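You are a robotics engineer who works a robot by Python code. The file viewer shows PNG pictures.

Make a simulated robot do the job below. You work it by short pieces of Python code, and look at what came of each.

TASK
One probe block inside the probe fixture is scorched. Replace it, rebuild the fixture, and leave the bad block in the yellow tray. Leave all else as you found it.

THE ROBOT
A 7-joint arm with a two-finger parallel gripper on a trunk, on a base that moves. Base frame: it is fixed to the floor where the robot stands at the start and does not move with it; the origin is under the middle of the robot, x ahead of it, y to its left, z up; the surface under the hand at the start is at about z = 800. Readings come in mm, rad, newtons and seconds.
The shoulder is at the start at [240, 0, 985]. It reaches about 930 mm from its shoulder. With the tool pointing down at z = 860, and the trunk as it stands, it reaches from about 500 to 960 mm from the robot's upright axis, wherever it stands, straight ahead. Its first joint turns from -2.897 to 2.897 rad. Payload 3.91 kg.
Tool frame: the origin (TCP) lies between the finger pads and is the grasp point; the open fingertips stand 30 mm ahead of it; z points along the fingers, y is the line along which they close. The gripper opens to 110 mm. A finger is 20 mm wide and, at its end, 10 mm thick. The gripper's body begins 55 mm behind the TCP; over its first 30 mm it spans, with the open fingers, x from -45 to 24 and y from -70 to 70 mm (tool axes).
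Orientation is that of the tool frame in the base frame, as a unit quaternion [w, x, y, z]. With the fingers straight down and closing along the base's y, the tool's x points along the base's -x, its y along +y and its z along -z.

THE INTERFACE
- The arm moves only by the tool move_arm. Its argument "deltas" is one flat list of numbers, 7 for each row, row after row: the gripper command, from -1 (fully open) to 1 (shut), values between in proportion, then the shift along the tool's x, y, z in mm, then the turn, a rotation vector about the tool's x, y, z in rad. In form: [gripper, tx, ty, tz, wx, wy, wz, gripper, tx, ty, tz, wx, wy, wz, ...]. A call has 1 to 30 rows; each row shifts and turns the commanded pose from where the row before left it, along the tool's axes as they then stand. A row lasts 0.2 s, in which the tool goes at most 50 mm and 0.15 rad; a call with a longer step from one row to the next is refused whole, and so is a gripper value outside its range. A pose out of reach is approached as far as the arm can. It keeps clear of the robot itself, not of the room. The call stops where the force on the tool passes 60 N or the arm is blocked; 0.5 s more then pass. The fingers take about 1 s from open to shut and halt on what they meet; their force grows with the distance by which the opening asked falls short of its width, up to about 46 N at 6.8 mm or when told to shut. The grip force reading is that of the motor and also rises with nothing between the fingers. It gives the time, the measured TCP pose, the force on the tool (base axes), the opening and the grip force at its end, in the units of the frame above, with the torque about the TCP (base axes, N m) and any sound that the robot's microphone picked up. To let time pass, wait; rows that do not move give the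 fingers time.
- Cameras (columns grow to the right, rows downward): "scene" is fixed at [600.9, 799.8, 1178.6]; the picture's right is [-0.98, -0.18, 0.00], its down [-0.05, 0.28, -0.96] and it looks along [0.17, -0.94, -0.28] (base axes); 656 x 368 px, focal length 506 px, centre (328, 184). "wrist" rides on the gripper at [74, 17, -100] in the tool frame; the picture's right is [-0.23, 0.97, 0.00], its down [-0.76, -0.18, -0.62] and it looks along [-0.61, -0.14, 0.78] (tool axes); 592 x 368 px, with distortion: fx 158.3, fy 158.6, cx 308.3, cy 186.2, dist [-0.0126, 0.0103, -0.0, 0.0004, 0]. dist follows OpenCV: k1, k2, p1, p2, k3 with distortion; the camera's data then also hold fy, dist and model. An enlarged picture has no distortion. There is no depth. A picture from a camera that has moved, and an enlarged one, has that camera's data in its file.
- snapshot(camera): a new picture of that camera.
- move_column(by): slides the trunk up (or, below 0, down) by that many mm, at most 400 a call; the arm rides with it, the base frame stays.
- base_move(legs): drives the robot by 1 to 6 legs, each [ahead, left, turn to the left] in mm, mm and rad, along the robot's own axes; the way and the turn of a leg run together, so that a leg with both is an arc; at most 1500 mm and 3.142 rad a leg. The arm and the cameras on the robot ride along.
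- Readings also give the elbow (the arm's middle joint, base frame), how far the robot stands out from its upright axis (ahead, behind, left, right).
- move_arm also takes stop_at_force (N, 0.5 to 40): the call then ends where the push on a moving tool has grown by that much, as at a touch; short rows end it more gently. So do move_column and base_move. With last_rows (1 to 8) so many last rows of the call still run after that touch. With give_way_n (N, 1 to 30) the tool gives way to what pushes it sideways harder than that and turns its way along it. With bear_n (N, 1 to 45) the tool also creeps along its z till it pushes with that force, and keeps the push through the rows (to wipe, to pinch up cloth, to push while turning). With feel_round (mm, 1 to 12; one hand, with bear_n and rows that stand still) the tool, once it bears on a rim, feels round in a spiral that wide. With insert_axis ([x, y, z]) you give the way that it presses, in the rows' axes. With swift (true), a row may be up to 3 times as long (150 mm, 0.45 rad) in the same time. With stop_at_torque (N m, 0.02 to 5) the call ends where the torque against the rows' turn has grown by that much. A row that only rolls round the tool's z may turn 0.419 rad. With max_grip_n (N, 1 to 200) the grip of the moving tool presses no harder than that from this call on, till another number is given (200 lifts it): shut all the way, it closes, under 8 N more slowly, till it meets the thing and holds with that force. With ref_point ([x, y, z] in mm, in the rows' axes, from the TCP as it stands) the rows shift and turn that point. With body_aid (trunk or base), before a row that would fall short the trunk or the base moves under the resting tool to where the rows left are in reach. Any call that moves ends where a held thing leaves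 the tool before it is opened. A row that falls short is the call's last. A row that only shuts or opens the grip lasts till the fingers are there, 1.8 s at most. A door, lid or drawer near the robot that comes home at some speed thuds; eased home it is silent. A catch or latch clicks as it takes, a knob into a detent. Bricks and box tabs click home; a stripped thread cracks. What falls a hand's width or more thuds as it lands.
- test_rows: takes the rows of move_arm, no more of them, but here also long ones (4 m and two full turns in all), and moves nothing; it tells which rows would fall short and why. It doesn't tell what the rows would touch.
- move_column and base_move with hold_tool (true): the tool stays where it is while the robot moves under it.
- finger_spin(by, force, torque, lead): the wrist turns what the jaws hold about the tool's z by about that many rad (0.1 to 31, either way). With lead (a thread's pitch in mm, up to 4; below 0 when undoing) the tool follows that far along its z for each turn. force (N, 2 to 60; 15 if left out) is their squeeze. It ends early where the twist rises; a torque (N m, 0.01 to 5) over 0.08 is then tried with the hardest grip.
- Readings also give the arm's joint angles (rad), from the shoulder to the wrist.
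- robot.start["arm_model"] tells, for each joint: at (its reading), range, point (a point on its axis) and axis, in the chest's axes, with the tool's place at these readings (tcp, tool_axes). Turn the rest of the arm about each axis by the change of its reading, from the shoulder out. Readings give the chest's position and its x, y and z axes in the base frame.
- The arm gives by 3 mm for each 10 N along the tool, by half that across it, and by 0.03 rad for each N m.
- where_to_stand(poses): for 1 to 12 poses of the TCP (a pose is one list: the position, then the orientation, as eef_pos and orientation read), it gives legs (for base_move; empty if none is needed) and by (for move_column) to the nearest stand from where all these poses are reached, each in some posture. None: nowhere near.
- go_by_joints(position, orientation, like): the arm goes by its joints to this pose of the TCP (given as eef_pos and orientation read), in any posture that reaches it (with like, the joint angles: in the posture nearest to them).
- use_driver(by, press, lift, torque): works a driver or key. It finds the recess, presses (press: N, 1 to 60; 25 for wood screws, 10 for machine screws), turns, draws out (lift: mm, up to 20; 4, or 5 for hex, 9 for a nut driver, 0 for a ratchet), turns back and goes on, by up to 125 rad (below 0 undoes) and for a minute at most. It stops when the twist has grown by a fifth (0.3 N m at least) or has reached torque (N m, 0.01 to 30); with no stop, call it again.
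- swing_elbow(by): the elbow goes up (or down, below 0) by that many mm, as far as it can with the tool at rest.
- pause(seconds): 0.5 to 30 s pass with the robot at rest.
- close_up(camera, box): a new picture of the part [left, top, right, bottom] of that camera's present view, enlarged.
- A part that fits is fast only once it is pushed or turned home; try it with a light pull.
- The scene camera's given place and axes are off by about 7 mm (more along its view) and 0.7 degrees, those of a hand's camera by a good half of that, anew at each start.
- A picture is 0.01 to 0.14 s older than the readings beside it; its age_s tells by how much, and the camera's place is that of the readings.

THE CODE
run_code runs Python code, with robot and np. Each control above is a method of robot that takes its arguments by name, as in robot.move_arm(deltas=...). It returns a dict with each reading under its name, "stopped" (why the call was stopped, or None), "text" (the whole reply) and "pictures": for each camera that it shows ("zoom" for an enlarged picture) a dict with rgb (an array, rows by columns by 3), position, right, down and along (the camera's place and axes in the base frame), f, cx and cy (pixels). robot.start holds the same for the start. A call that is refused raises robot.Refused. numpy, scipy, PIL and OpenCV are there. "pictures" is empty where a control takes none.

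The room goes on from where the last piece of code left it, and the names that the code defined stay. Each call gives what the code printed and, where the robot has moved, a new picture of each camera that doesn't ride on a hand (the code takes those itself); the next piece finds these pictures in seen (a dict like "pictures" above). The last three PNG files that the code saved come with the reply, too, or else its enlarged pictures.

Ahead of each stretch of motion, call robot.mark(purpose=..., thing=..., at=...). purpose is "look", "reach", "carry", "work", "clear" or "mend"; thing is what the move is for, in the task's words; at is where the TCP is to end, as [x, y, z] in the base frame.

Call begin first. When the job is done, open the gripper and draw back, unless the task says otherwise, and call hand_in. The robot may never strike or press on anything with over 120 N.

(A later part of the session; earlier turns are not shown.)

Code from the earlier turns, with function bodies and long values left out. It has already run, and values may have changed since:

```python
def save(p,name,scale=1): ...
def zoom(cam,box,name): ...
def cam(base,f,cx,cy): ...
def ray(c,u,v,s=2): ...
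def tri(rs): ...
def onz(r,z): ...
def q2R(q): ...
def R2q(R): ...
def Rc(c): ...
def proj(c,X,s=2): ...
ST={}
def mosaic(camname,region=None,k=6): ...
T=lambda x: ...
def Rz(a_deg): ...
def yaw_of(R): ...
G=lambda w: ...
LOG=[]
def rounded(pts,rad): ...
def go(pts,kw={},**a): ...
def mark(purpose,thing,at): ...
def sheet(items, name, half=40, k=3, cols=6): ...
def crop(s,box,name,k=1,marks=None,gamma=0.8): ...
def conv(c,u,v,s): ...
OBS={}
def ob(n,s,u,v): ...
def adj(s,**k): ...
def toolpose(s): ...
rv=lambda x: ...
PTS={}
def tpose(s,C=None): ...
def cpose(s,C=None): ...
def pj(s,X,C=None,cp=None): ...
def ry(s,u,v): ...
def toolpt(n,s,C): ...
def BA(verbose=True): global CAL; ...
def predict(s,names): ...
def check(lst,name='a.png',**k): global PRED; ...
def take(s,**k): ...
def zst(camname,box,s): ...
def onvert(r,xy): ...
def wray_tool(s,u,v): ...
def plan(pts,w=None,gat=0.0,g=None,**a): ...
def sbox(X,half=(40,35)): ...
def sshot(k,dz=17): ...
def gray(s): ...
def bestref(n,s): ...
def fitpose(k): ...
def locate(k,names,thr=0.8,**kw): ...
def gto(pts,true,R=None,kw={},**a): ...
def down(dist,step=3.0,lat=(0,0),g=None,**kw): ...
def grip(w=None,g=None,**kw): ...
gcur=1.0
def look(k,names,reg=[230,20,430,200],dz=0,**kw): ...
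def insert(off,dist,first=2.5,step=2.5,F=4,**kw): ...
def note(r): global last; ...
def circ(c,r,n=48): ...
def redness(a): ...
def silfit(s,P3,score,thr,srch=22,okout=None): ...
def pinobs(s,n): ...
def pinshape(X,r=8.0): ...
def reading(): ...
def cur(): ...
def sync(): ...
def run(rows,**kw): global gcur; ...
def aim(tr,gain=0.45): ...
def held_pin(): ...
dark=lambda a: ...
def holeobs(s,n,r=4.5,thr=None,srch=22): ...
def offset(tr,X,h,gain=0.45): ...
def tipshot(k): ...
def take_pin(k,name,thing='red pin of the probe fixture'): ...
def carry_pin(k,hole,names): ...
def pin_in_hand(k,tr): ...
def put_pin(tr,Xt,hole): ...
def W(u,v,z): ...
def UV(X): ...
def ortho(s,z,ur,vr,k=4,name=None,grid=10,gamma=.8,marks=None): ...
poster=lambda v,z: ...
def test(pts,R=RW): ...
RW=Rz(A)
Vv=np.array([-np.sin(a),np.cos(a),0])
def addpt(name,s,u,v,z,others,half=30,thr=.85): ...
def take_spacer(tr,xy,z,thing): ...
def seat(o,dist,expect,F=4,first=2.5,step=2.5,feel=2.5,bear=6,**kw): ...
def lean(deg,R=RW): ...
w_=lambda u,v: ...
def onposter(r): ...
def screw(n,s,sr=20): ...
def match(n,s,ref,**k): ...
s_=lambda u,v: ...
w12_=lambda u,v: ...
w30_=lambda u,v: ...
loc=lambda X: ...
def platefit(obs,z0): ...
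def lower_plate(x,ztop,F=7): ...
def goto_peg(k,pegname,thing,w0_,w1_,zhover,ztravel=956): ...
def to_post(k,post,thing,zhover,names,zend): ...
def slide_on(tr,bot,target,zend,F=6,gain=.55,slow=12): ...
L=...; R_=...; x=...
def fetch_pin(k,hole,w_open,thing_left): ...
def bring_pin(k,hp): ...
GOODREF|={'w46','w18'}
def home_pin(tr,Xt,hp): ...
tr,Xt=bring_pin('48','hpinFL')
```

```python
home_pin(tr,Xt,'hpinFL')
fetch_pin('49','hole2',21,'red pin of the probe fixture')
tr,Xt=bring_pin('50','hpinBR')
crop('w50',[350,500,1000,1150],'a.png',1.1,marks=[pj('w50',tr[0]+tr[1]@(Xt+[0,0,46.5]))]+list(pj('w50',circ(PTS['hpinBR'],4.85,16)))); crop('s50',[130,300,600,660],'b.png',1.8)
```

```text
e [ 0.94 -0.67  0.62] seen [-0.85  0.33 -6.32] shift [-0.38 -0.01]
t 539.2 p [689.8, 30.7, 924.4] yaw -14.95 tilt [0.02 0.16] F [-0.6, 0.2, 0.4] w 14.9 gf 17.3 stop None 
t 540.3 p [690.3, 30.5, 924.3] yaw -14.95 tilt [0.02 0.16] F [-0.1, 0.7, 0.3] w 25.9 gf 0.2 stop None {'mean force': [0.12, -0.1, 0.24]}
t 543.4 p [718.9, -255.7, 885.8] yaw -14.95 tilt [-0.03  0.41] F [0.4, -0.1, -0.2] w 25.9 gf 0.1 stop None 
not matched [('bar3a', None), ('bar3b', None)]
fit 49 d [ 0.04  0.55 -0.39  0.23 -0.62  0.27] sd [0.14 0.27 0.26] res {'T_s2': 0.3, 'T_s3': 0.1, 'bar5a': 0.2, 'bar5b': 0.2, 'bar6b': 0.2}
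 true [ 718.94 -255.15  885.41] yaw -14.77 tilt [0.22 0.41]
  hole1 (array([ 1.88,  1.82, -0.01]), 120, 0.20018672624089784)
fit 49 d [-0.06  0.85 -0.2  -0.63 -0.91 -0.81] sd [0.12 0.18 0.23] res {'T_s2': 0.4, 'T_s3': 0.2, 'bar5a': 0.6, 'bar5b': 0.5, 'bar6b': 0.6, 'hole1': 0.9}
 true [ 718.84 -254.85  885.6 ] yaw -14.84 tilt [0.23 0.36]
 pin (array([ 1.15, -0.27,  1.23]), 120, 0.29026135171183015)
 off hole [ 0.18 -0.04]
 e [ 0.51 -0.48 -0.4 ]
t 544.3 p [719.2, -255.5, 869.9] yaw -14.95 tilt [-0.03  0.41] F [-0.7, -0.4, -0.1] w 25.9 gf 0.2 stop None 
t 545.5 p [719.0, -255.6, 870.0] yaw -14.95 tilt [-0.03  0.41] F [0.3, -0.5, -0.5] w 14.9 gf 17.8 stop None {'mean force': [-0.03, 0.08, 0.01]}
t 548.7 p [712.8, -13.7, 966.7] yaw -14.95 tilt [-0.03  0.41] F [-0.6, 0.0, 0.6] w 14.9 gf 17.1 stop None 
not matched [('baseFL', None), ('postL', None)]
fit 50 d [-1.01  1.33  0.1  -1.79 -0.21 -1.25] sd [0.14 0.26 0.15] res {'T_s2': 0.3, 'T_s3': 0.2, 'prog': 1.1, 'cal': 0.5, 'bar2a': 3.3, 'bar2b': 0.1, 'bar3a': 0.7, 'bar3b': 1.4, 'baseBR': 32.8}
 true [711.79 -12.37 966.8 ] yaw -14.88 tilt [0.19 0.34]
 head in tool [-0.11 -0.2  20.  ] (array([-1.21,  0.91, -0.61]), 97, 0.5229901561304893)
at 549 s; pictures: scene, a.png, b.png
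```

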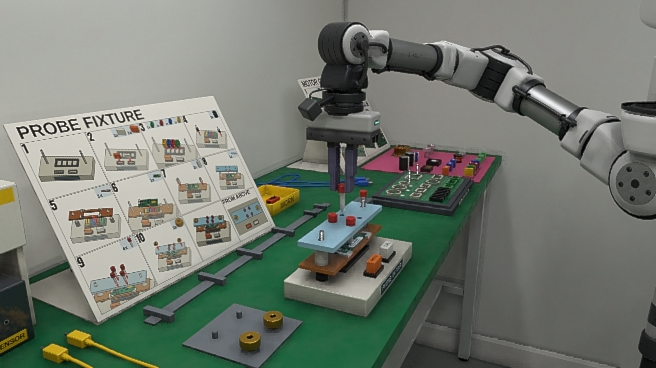

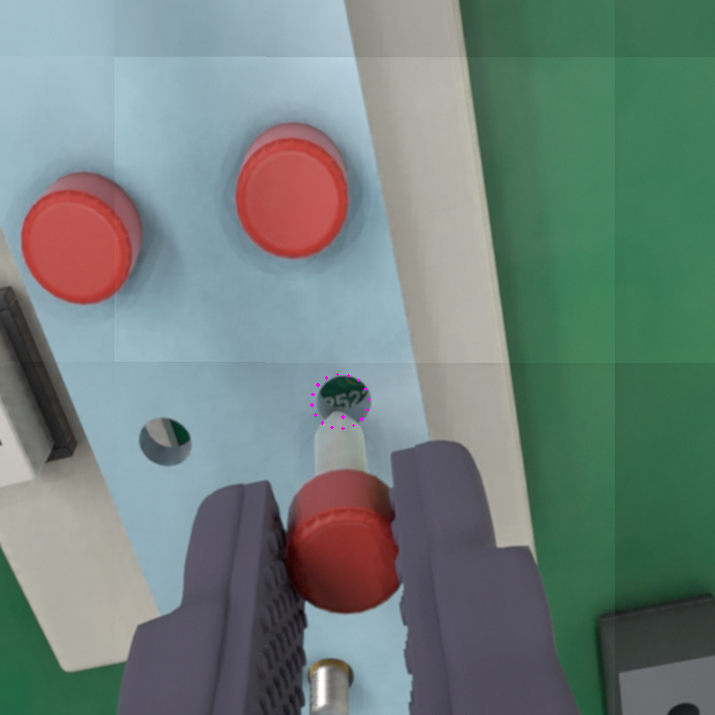

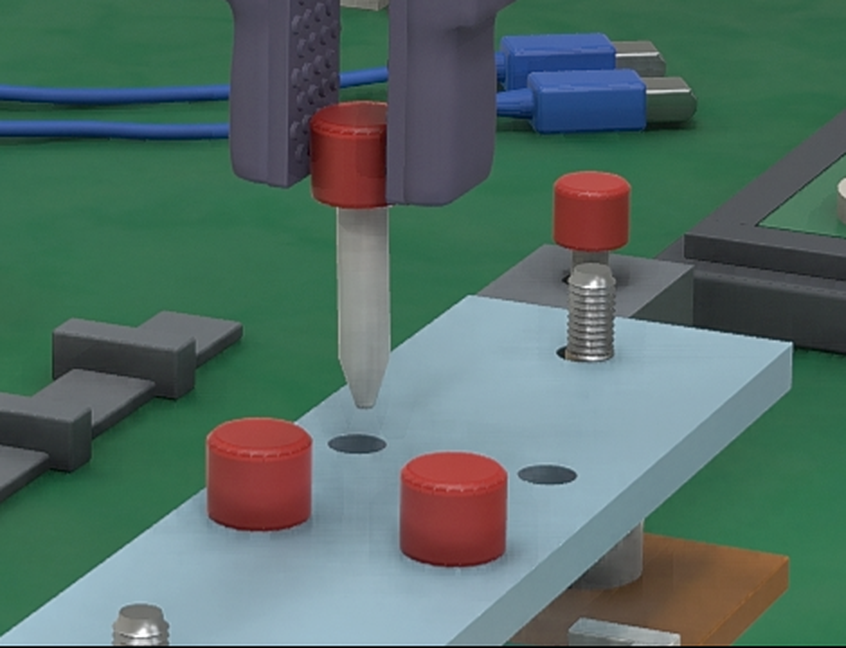

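```python
OBS.pop(('baseBR','w50')); OBS.pop(('bar2a','w50')); tr=fitpose('50')
w_=lambda u,v: ry('w50',350+u/1.1,500+v/1.1); s_=lambda u,v: ry('s50',130+u/1.8,300+v/1.8)
H,e=tri([w_(344,400.5),s_(357,443.5)]); Tp,e2=tri([w_(340,417),s_(366,406)]); print(UV(H),e,UV(Tp),e2,UV(PTS['hpinBR']))
PTS['hpinBR']=np.r_[H[:2],893.8]; PTS['hpinFR']=onz(w_(165,441.5),893.8); print(UV(PTS['hpinFR']))
Tt=tr[1].T@(Tp-tr[0]); print(Tt); Xt2=np.array([(Tt[0]-.5+Xt[0])/2,(Tt[1]-.1+Xt[1])/2,20.])
home_pin(tr,Xt2,'hpinBR')
fetch_pin('51','hole3',22,'red pin of the probe fixture')
tr,Xt=bring_pin('52','hpinFR')
crop('w52',[350,500,1100,1150],'a.png',1.1,marks=[pj('w52',tr[0]+tr[1]@(Xt+[0,0,46.5]))]+list(pj('w52',circ(PTS['hpinFR'],4.85,16)))); crop('s52',[130,300,600,660],'b.png',1.8)
```

```text
fit 50 d [-1.01  1.16  0.04 -0.63 -0.54 -2.35] sd [0.13 0.23 0.15] res {'T_s2': 0.1, 'T_s3': 0.1, 'prog': 0.5, 'cal': 0.3, 'bar2b': 0.5, 'bar3a': 0.6, 'bar3b': 1.0}
 true [711.79 -12.54 966.74] yaw -14.95 tilt [0.21 0.4 ]
[ 16.57 -27.19 893.9 ] [0.01, 0.01] [ 15.55 -27.45 900.08] [0.31, 0.31] [ 15.85 -27.31 893.8 ]
[-15.46 -27.15 893.8 ]
[-0.25 -0.94 66.66]
 e [ 0.4  -0.53 -0.26] seen [ 0.56 -0.22 -5.44] shift [ 0.76 -0.48]
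t 551.5 p [713.3, -12.9, 926.4] yaw -14.95 tilt [-0.03  0.41] F [0.1, 1.5, 1.0] w 14.9 gf 17.6 stop None 
t 552.7 p [714.3, -13.7, 925.9] yaw -14.95 tilt [-0.12  0.34] F [-0.2, -1.0, 0.6] w 21.8 gf 0.1 stop None {'mean force': [-0.5, 0.04, 0.36]}
t 555.7 p [706.6, -296.8, 885.0] yaw -14.79 tilt [0.02 0.16] F [0.6, 0.7, -0.2] w 25.7 gf 0.1 stop None 
not matched [('bar5a', None), ('bar5b', None), ('bar3a', None), ('bar3b', None)]
fit 51 d [ 0.9   0.66  0.24  0.15 -0.41  0.18] sd [0.17 0.33 0.3 ] res {'T_s2': 0.1, 'T_s3': 0.0, 'bar6b': 0.1}
 true [ 707.5  -296.14  885.24] yaw -14.75 tilt [0.14 0.27]
  hole2 (array([ 0.54,  1.13, -0.19]), 120, 0.09300790343610327)
fit 51 d [ 0.87  0.81  0.3  -0.1  -0.53 -0.49] sd [0.12 0.18 0.24] res {'T_s2': 0.1, 'T_s3': 0.0, 'bar6b': 0.3, 'hole2': 0.3}
 true [ 707.47 -295.99  885.3 ] yaw -14.79 tilt [0.14 0.26]
 pin (array([-3.25,  9.67,  0.69]), 120, 0.24474354350555927)
 off hole [-1.26 -1.29]
 e [ 0.7   1.78 -0.7 ]
t 556.6 p [705.6, -298.5, 870.8] yaw -14.79 tilt [0.02 0.16] F [-0.5, 0.4, -0.8] w 25.7 gf 0.1 stop None 
t 557.8 p [705.6, -298.6, 870.8] yaw -14.79 tilt [0.18 0.14] F [-0.1, -0.1, 1.1] w 14.8 gf 17.7 stop None {'mean force': [-0.02, -0.05, 0.0]}
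t 561.3 p [682.5, -2.1, 966.5] yaw -14.79 tilt [0.02 0.16] F [-0.1, 0.0, 1.1] w 14.8 gf 17.6 stop None 
not matched [('baseFL', None), ('postL', None)]
fit 52 d [-0.83 -0.15  0.6  -0.05 -1.86 -1.95] sd [0.13 0.22 0.15] res {'T_s2': 0.5, 'T_s3': 0.4, 'prog': 0.6, 'cal': 0.5, 'bar2a': 2.5, 'bar2b': 0.6, 'bar3a': 0.9, 'bar3b': 1.3, 'baseBR': 0.5}
 true [681.67  -2.25 967.1 ] yaw -14.84 tilt [0.17 0.2 ]
 head in tool [-0.69 -0.22 20.  ] (array([-0.41,  4.32, -0.46]), 96, 0.43630335255796643)
at 561 s; pictures: scene, a.png, b.png
```

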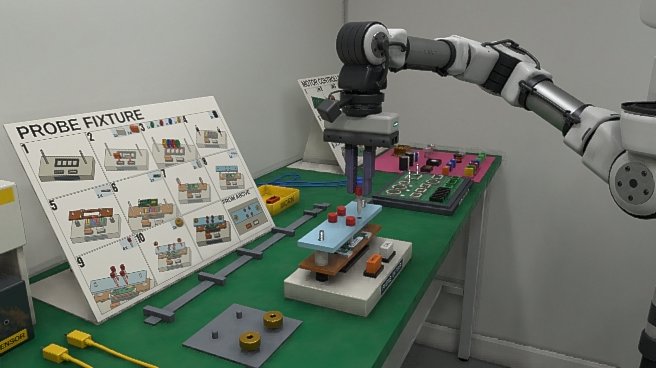

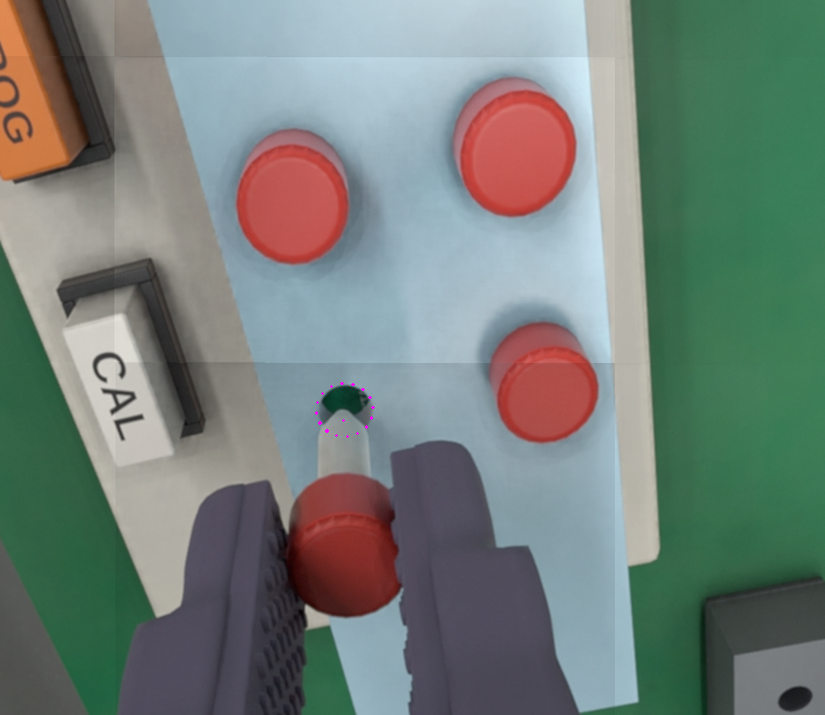

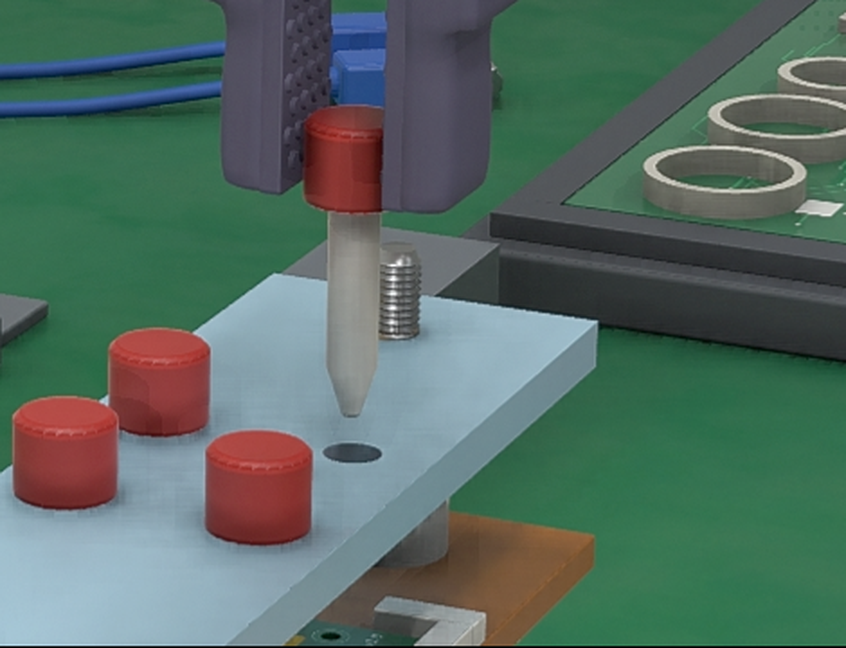

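```python
home_pin(tr,Xt,'hpinFR')
nc=onz(ry('w38',456/.7,573/.7),819.6); vs=[onz(ry('w38',u/.7,v/.7),819.3)-nc for u,v in((404,563),(413,542),(435,529),(463,528),(490,539),(510,585),(499,606),(476,616))]
an=np.array([np.degrees(np.arctan2(v[1],v[0])) for v in vs]); ph=np.degrees(np.angle(np.exp(1j*np.radians(an*12)).mean()))/12; print(an%30,ph,nc,PTS['pegFR'])
yn=(ph+15)%30; yn=yn-30 if yn>0 else yn; print('flats at',yn)
p,R=cur(); mark('clear','red pin of the probe fixture',p+[0,0,25]); grip(21)
peg=PTS['pegFR']; mark('reach','right nut of the probe fixture',[peg[0],peg[1],837.5])
go([[p[0],p[1],962],[peg[0],peg[1],955],[peg[0],peg[1],855]],R=Rz(yn),w=38,gat=.4,rad=[22,70],rspan=(.12,.85),v0=(12,55),v1=(10,50))
ST['w53']=mosaic('wrist',[170,20,450,220]); sshot('53',0); tr=locate('53',['pegplBL','pegplFL','pegBR','pegBL','pegplBR'],thr=.85)
save(ST['w53'],'a.png',.7); save(ST['s53'],'b.png',1.3); ST['s53b']=mosaic('scene',[290,195,400,290]); save(ST['s53b'],'c.png',1.6)
```

```text
e [0.52 1.59 0.1 ] seen [-0.55 -1.67 -5.8 ] shift [-0.3  -0.88]
t 564.1 p [681.3, -4.7, 926.2] yaw -14.79 tilt [0.02 0.16] F [-0.2, 0.2, 2.4] w 14.8 gf 18.5 stop None 
[19.69 18.06 14.96 13.9  14.94 15.89 14.12 13.1 ] -14.476509808561588 [772.36 200.94 819.6 ] [772.55 201.4  813.61]
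flats at -29.476509808561588
t 564.9 p [681.1, -4.3, 925.2] yaw -14.95 tilt [0.09 0.07] F [0.9, 0.0, -0.8] w 20.7 gf 0.0 stop None {'mean force': [0.06, 0.1, 1.28]}
t 567.9 p [773.9, 200.2, 856.4] yaw -29.74 tilt [-0.27  0.24] F [0.4, -0.3, 0.0] w 37.7 gf 0.0 stop None 
not matched [('pegplBL', None)]
fit 53 d [ 0.04 -0.06  0.13 -0.79  0.69 -0.66] sd [0.08 0.12 0.15] res {'T_s2': 0.3, 'T_s3': 0.5, 'pegplFL': 0.4, 'pegBR': 0.6, 'pegBL': 0.4, 'pegplBR': 0.5}
 true [773.94 200.14 856.53] yaw -29.70 tilt [-0.15  0.3 ]
at 568 s; pictures: scene, a.png, b.png, c.png
```

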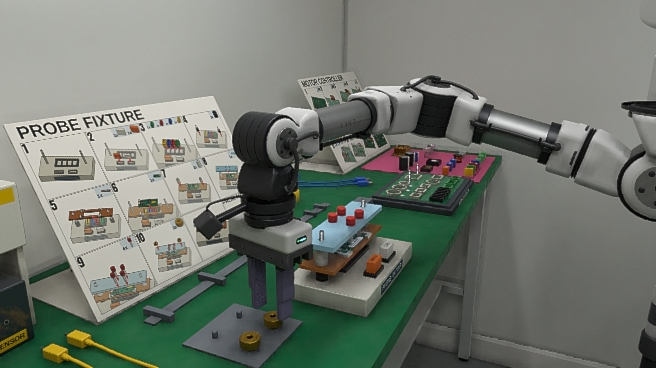

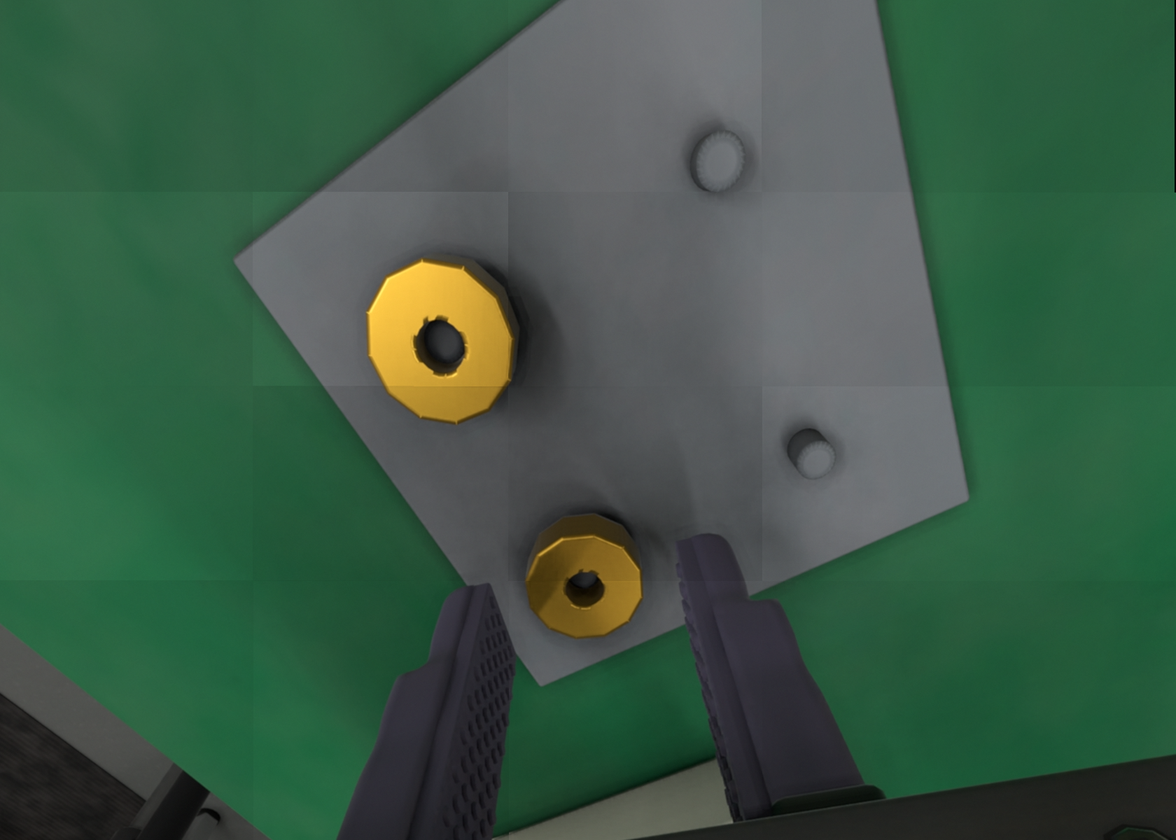

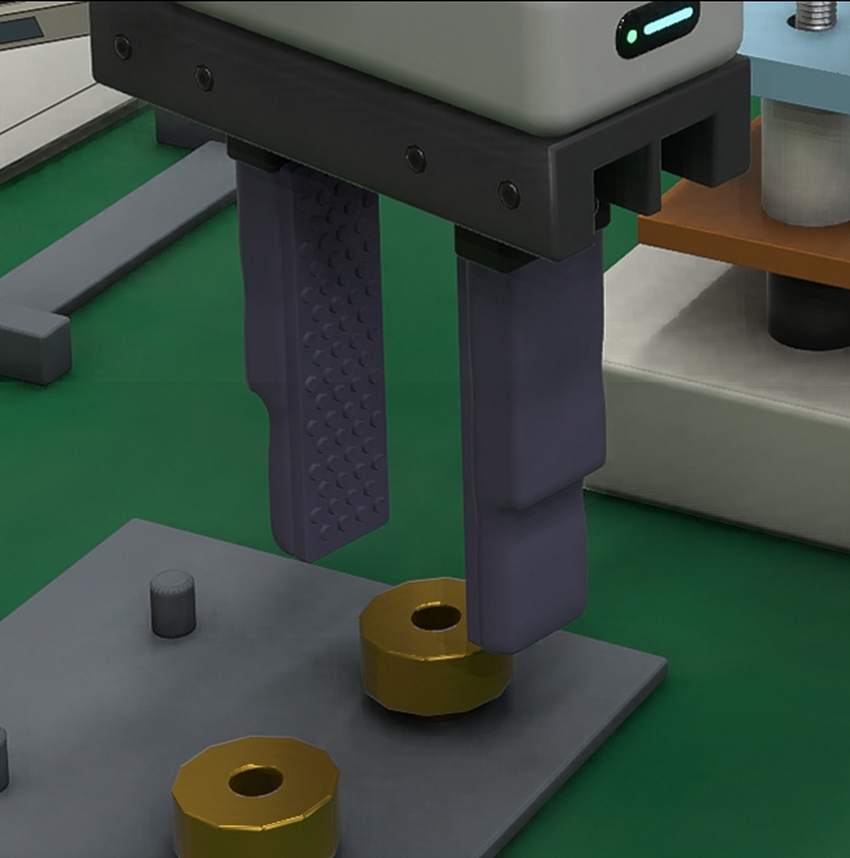

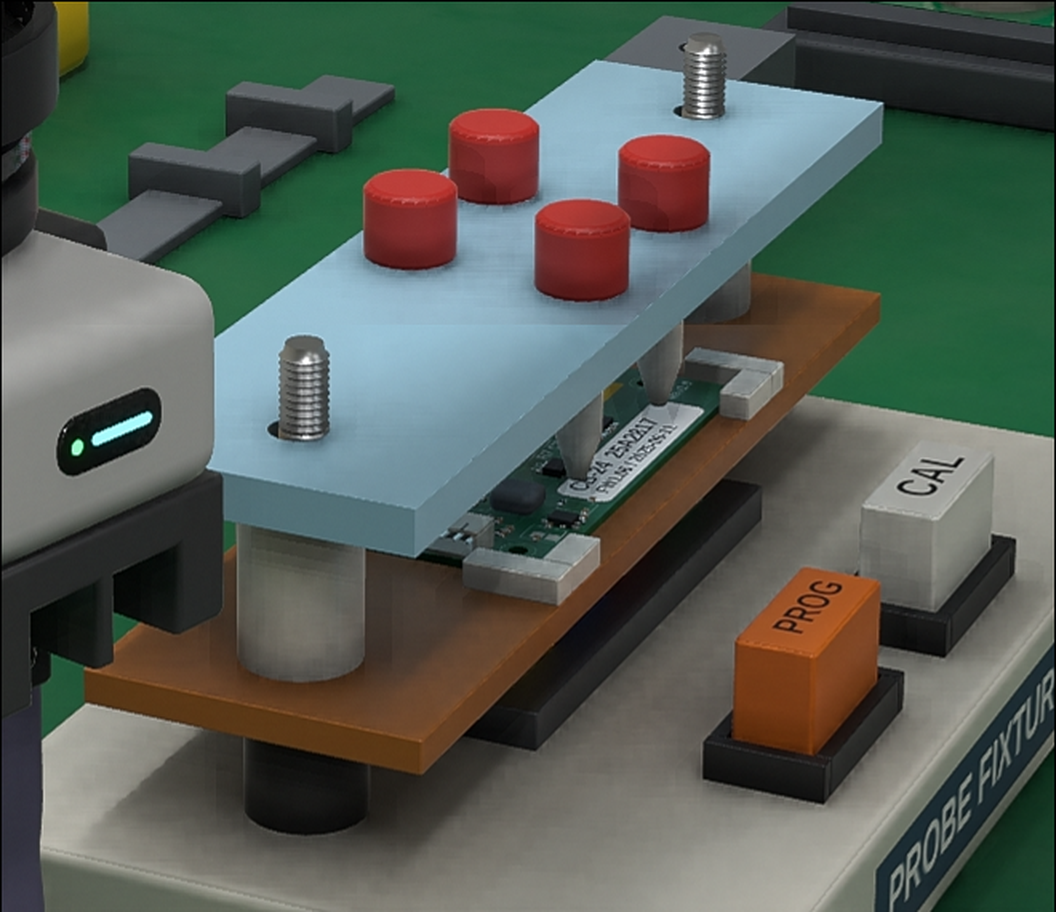

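```python
X,e=tri([ry('w53',585/.7,588.5/.7),ry('s53',436.5/1.3,617/1.3)]); print(X,e)
def take_nut(tr,X,R):
    c=aim(tr)
    go([[X[0]+c[0],X[1]+c[1],847],[X[0]+c[0],X[1]+c[1],837.2]],R=R,v=45,rad=4)
    r=grip(g=1,max_grip_n=30); assert 23<r['width']<27
take_nut(tr,X,Rz(yn))
tr=to_post('54','postR','right nut of the probe fixture',947.5,['baseBR','baseFR','bar3a','bar3b','holdBL','holdFL','cal','prog'],933)
crop('w54',[500,450,1050,1000],'a.png',1.8); save(ST['s54'],'b.png',1.6)
```

```text
[772.55 200.95 819.89] [0.01, 0.01]
 e [ 1.4  -1.26  1.53]
t 569.0 p [773.5, 202.0, 836.7] yaw -29.74 tilt [-0.27  0.24] F [0.2, -0.9, -0.1] w 37.7 gf 0.1 stop None 
t 569.9 p [773.5, 202.2, 836.5] yaw -29.74 tilt [-0.27  0.24] F [-0.4, 0.4, 0.0] w 24.7 gf 20.9 stop None {'mean force': [-0.13, 0.01, 0.03]}
t 573.4 p [682.8, -65.1, 946.7] yaw -14.79 tilt [0.04 0.32] F [0.0, -0.4, -0.3] w 24.1 gf 26.8 stop None 
not matched [('prog', None)]
fit 54 d [-1.5   0.84  1.04  0.18 -1.29 -2.06] sd [0.13 0.22 0.15] res {'T_s2': 0.4, 'T_s3': 0.3, 'baseBR': 0.6, 'baseFR': 0.5, 'bar3a': 0.5, 'bar3b': 0.6, 'holdBL': 0.3, 'holdFL': 0.1, 'cal': 0.5}
 true [681.3  -64.26 947.74] yaw -15.05 tilt [0.08 0.28]
at 573 s; pictures: scene, a.png, b.png
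```

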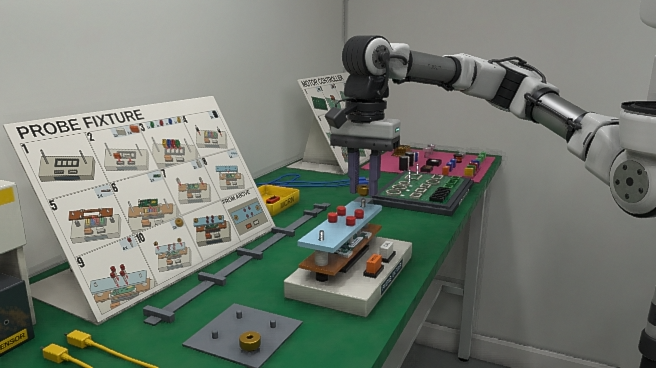

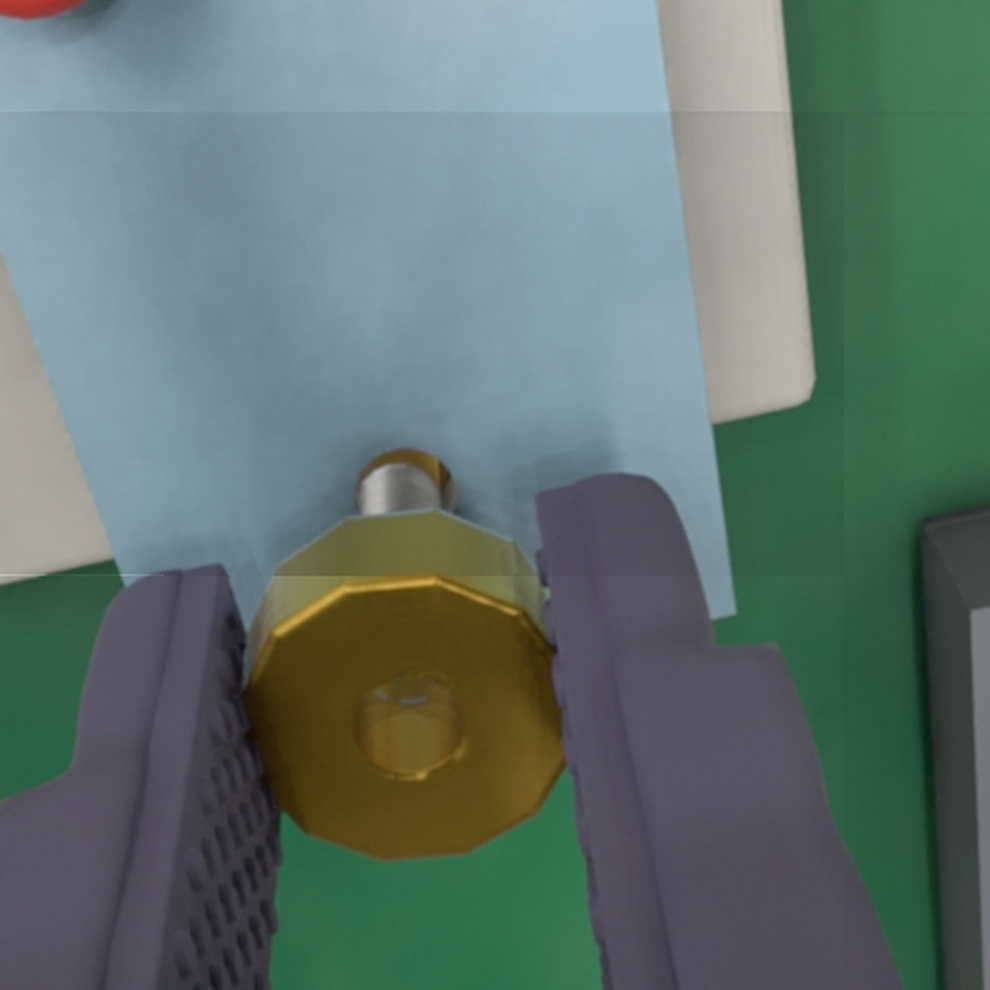

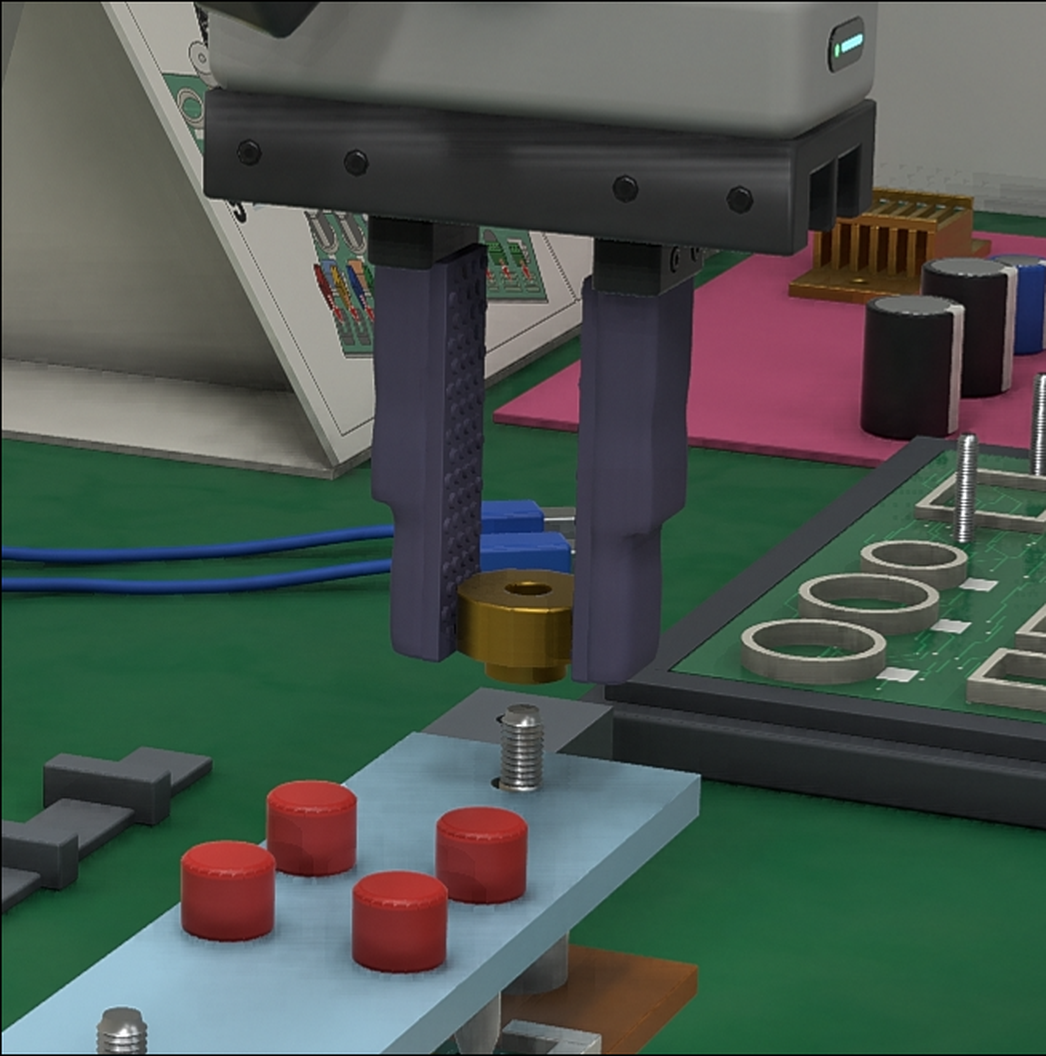

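```python
X,e=tri([ry('w54',500+410/1.8,450+726/1.8),ry('s54',527.5/1.6,588.5/1.6)]); NT=tr[1].T@(X-tr[0]); print(X,e,NT)
bot=X+tr[1][:,2]*16; o=offset(tr,bot,PTS['postR'],gain=.55)
r=insert(o,bot[2]-897.5,first=3,step=1.8,F=4)
sshot('55',0); tr2=locate('55',[]); print('nut bottom',tr2[0][2]-NT[2]-16)
crop('s55',[200,280,500,520],'a.png',3)
```

```text
[681.13 -65.18 930.95] [0.07, 0.07] [-1.02  0.07 16.78]
 e [ 0.08 -0.47  0.24] seen [ 0.07  1.32 -6.74] shift [0.11 1.1 ]
t 575.8 p [682.4, -62.7, 931.4] yaw -14.79 tilt [-0.12  0.34] F [-0.3, 0.7, 3.1] w 24.4 gf 27.2 stop None 
fit 55 d [-0.84 -0.2   0.15  0.02 -0.17 -0.03] sd [0.28 1.25 0.35] res {'T_s2': 0.3, 'T_s3': 0.2}
 true [681.56 -62.9  931.55] yaw -14.79 tilt [-0.11  0.34]
nut bottom 898.7624741495633
at 576 s; pictures: scene, a.png
```

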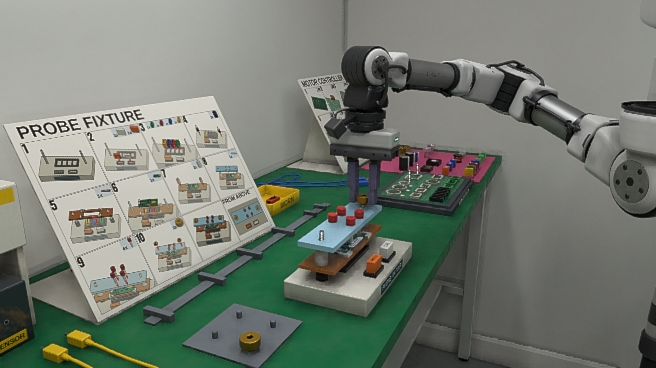

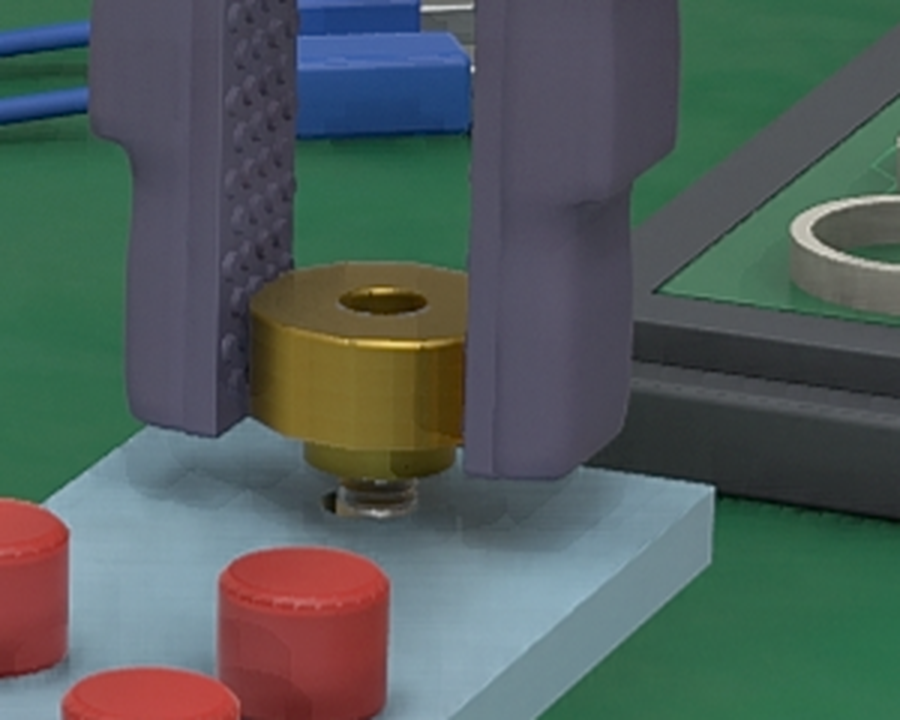

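```python
mark('work','right nut of the probe fixture',[*PTS['postR'][:2],926.5])
r=note(robot.finger_spin(by=31,lead=1.25,force=15,torque=0.3)); sync(); print(r['text'][-200:])
c=zst('scene',[335,170,395,215],'st'); save(c,'a.png',2)
c=zst('wrist',[270,140,369,201],'wt'); save(c,'b.png',1.5)
```

```text
t 638.0 p [680.0, -64.5, 926.9] yaw -136.01 tilt [ 0.27 -0.24] F [-1.1, 0.5, 0.2] w 38.7 gf 0.2 stop None {'mean force': [-0.19, 0.0, -0.03], 'fingers rolled': 17.802, 'strokes': 7}
eading: [-4.0, -0.6, 0.0]
stands out: [740.0, 340.0, 340.0, 363.0]
chest position: [139.9, 0.1, 984.6]
chest axes: [[1.0, 0.0, 0.0], [0.0, 1.0, 0.0], [0.0, 0.0, 1.0]]
fingers rolled: 17.802
strokes: 7
at 638 s; pictures: scene, a.png, b.png
```

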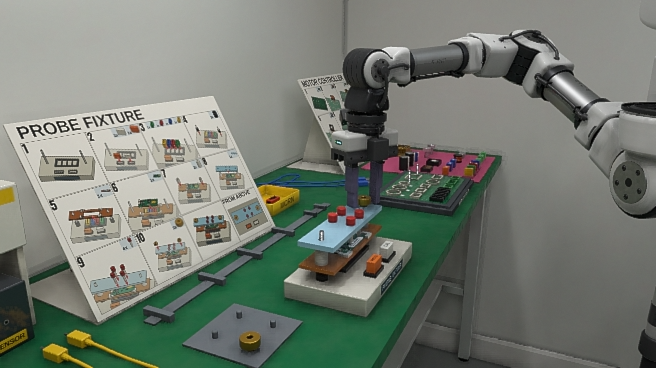

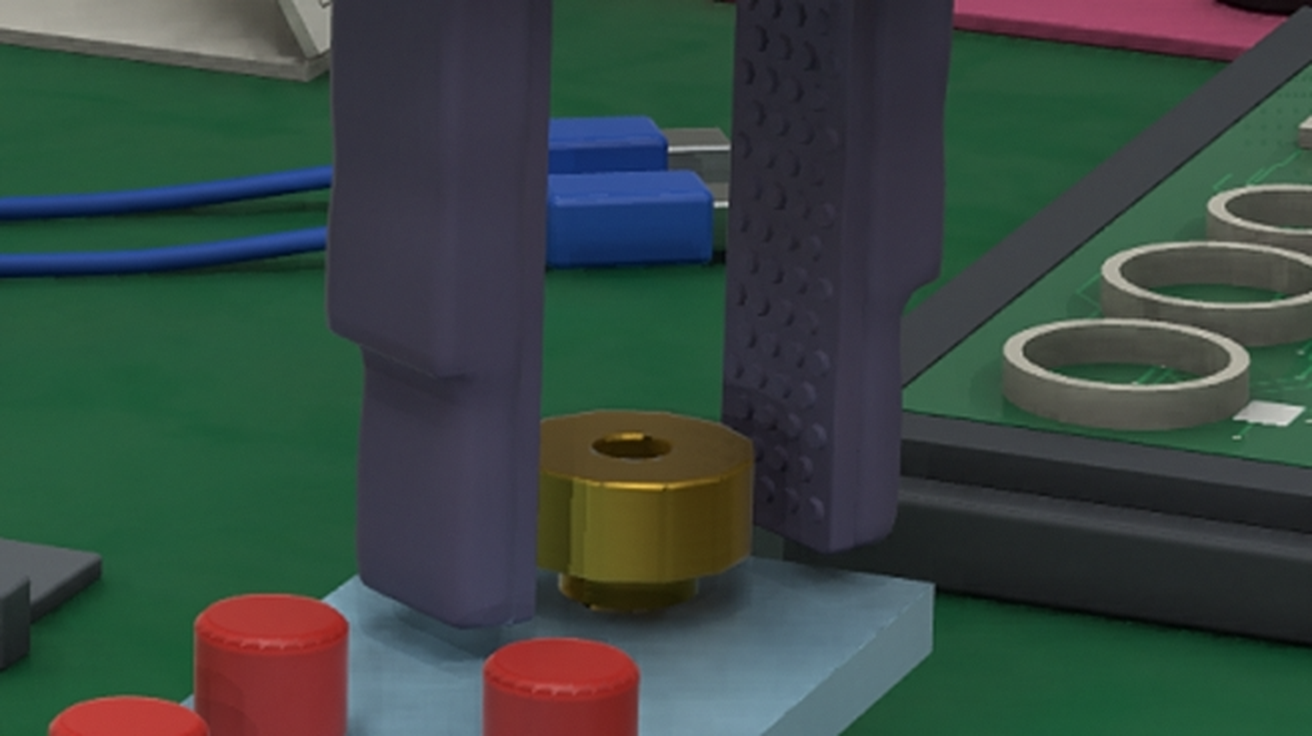

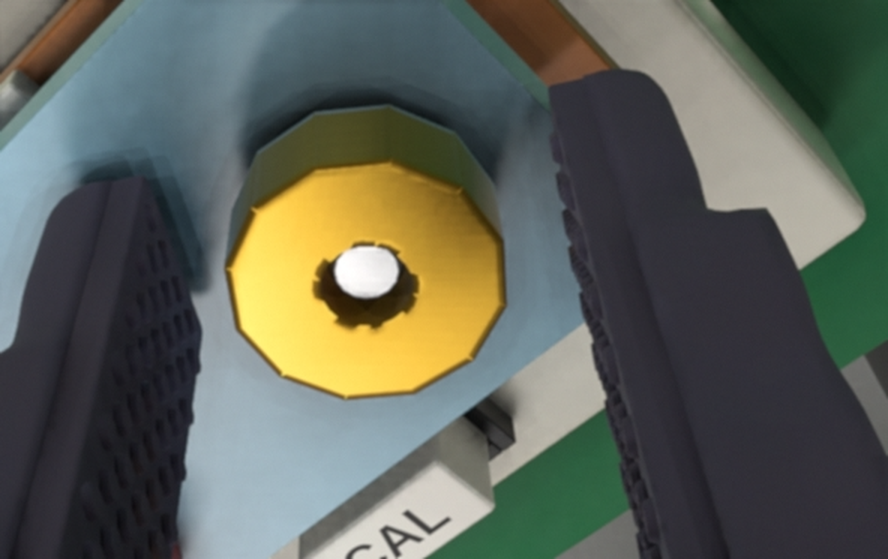

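```python
gcur=G(38.7)
mark('work','right nut of the probe fixture',[681.2,-63.9,926.0])
r=robot.finger_spin(by=31,lead=1.25,force=15,torque=0.3)
note(r); print(r['text']); sync()
```

```text
t 712.4 p [681.9, -64.1, 923.7] yaw -155.50 tilt [ 0.13 -0.22] F [0.0, -0.5, 1.3] w 38.4 gf 0.1 stop None {'mean force': [-0.07, 0.13, -0.11], 'fingers rolled': 16.074, 'strokes': 7}
t: 712.4
eef_pos: [681.9, -64.1, 923.7]
orientation: [0.001, 0.841, -0.541, 0.002]
ft_force: [0.0, -0.5, 1.3]
mean force: [-0.07, 0.13, -0.11]
ft_torque: [0.02, -0.04, 0.05]
width: 38.4
grasp_force: 0.1
joint angles: [1.185, 2.072, -1.513, 1.925, -1.086, 1.452, 1.871]
elbow: [390.3, -277.6, 1155.3]
trunk travel left (down, up): [-495.0, 187.0]
robot x, y, heading: [-4.0, -0.6, 0.0]
stands out: [742.0, 340.0, 340.0, 357.0]
chest position: [140.1, -0.3, 981.1]
chest axes: [[1.0, 0.0, 0.0], [0.0, 1.0, 0.0], [0.0, 0.0, 1.0]]
fingers rolled: 16.074
strokes: 7
at 713 s; pictures: scene
```

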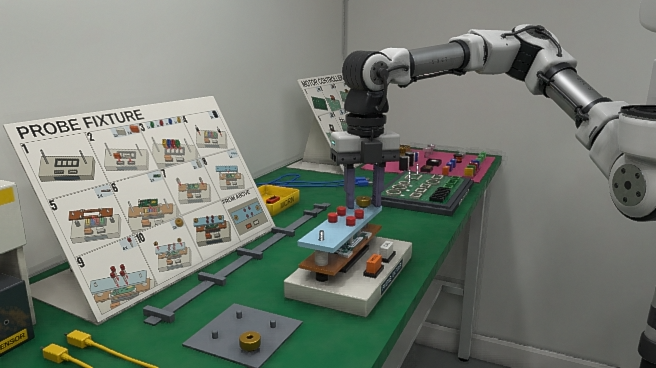

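```python
from PIL import Image
z=robot.close_up(camera='scene',box=[335,170,395,215])['pictures']['zoom']
im=Image.fromarray(z['rgb']); print(im.size); im.resize((im.width*2,im.height*2),Image.LANCZOS).save('a.png')
z=robot.close_up(camera='wrist',box=[240,90,380,190])['pictures']['zoom']
im=Image.fromarray(z['rgb']); print(im.size); im.resize((im.width*2,im.height*2),Image.LANCZOS).save('b.png')
z=robot.snapshot(camera='wrist')['pictures']['wrist']
im=Image.fromarray(z['rgb']); print(im.size); im.resize((im.width*2,im.height*2),Image.LANCZOS).save('c.png')
for L in LOG[-3:]: print(L['text'][-400:])
```

```text
(656, 368)
(592, 373)
(592, 368)
rce: 27.2
joint angles: [1.143, 1.819, -1.344, 1.918, -1.253, 1.689, -0.487]
elbow: [416.7, -301.0, 1082.9]
joints allow a turn about the tool's z of: [3.491, -2.443]
trunk travel left (down, up): [-501.0, 181.0]
robot x, y, heading: [-4.0, -0.6, 0.0]
stands out: [742.0, 340.0, 340.0, 373.0]
chest position: [140.1, -0.0, 986.4]
chest axes: [[1.0, 0.0, 0.0002], [0.0, 1.0, 0.0], [-0.0002, 0.0, 1.0]]
01, 0.01, 0.0]
width: 38.7
grasp_force: 0.2
joint angles: [1.182, 2.026, -1.482, 1.929, -1.122, 1.491, 1.552]
elbow: [393.1, -285.0, 1146.8]
trunk travel left (down, up): [-501.0, 182.0]
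robot x, y, heading: [-4.0, -0.6, 0.0]
stands out: [740.0, 340.0, 340.0, 363.0]
chest position: [139.9, 0.1, 984.6]
chest axes: [[1.0, 0.0, 0.0], [0.0, 1.0, 0.0], [0.0, 0.0, 1.0]]
fingers rolled: 17.802
strokes: 7
 -0.04, 0.05]
width: 38.4
grasp_force: 0.1
joint angles: [1.185, 2.072, -1.513, 1.925, -1.086, 1.452, 1.871]
elbow: [390.3, -277.6, 1155.3]
trunk travel left (down, up): [-495.0, 187.0]
robot x, y, heading: [-4.0, -0.6, 0.0]
stands out: [742.0, 340.0, 340.0, 357.0]
chest position: [140.1, -0.3, 981.1]
chest axes: [[1.0, 0.0, 0.0], [0.0, 1.0, 0.0], [0.0, 0.0, 1.0]]
fingers rolled: 16.074
strokes: 7
at 713 s; pictures: a.png, b.png, c.png
```

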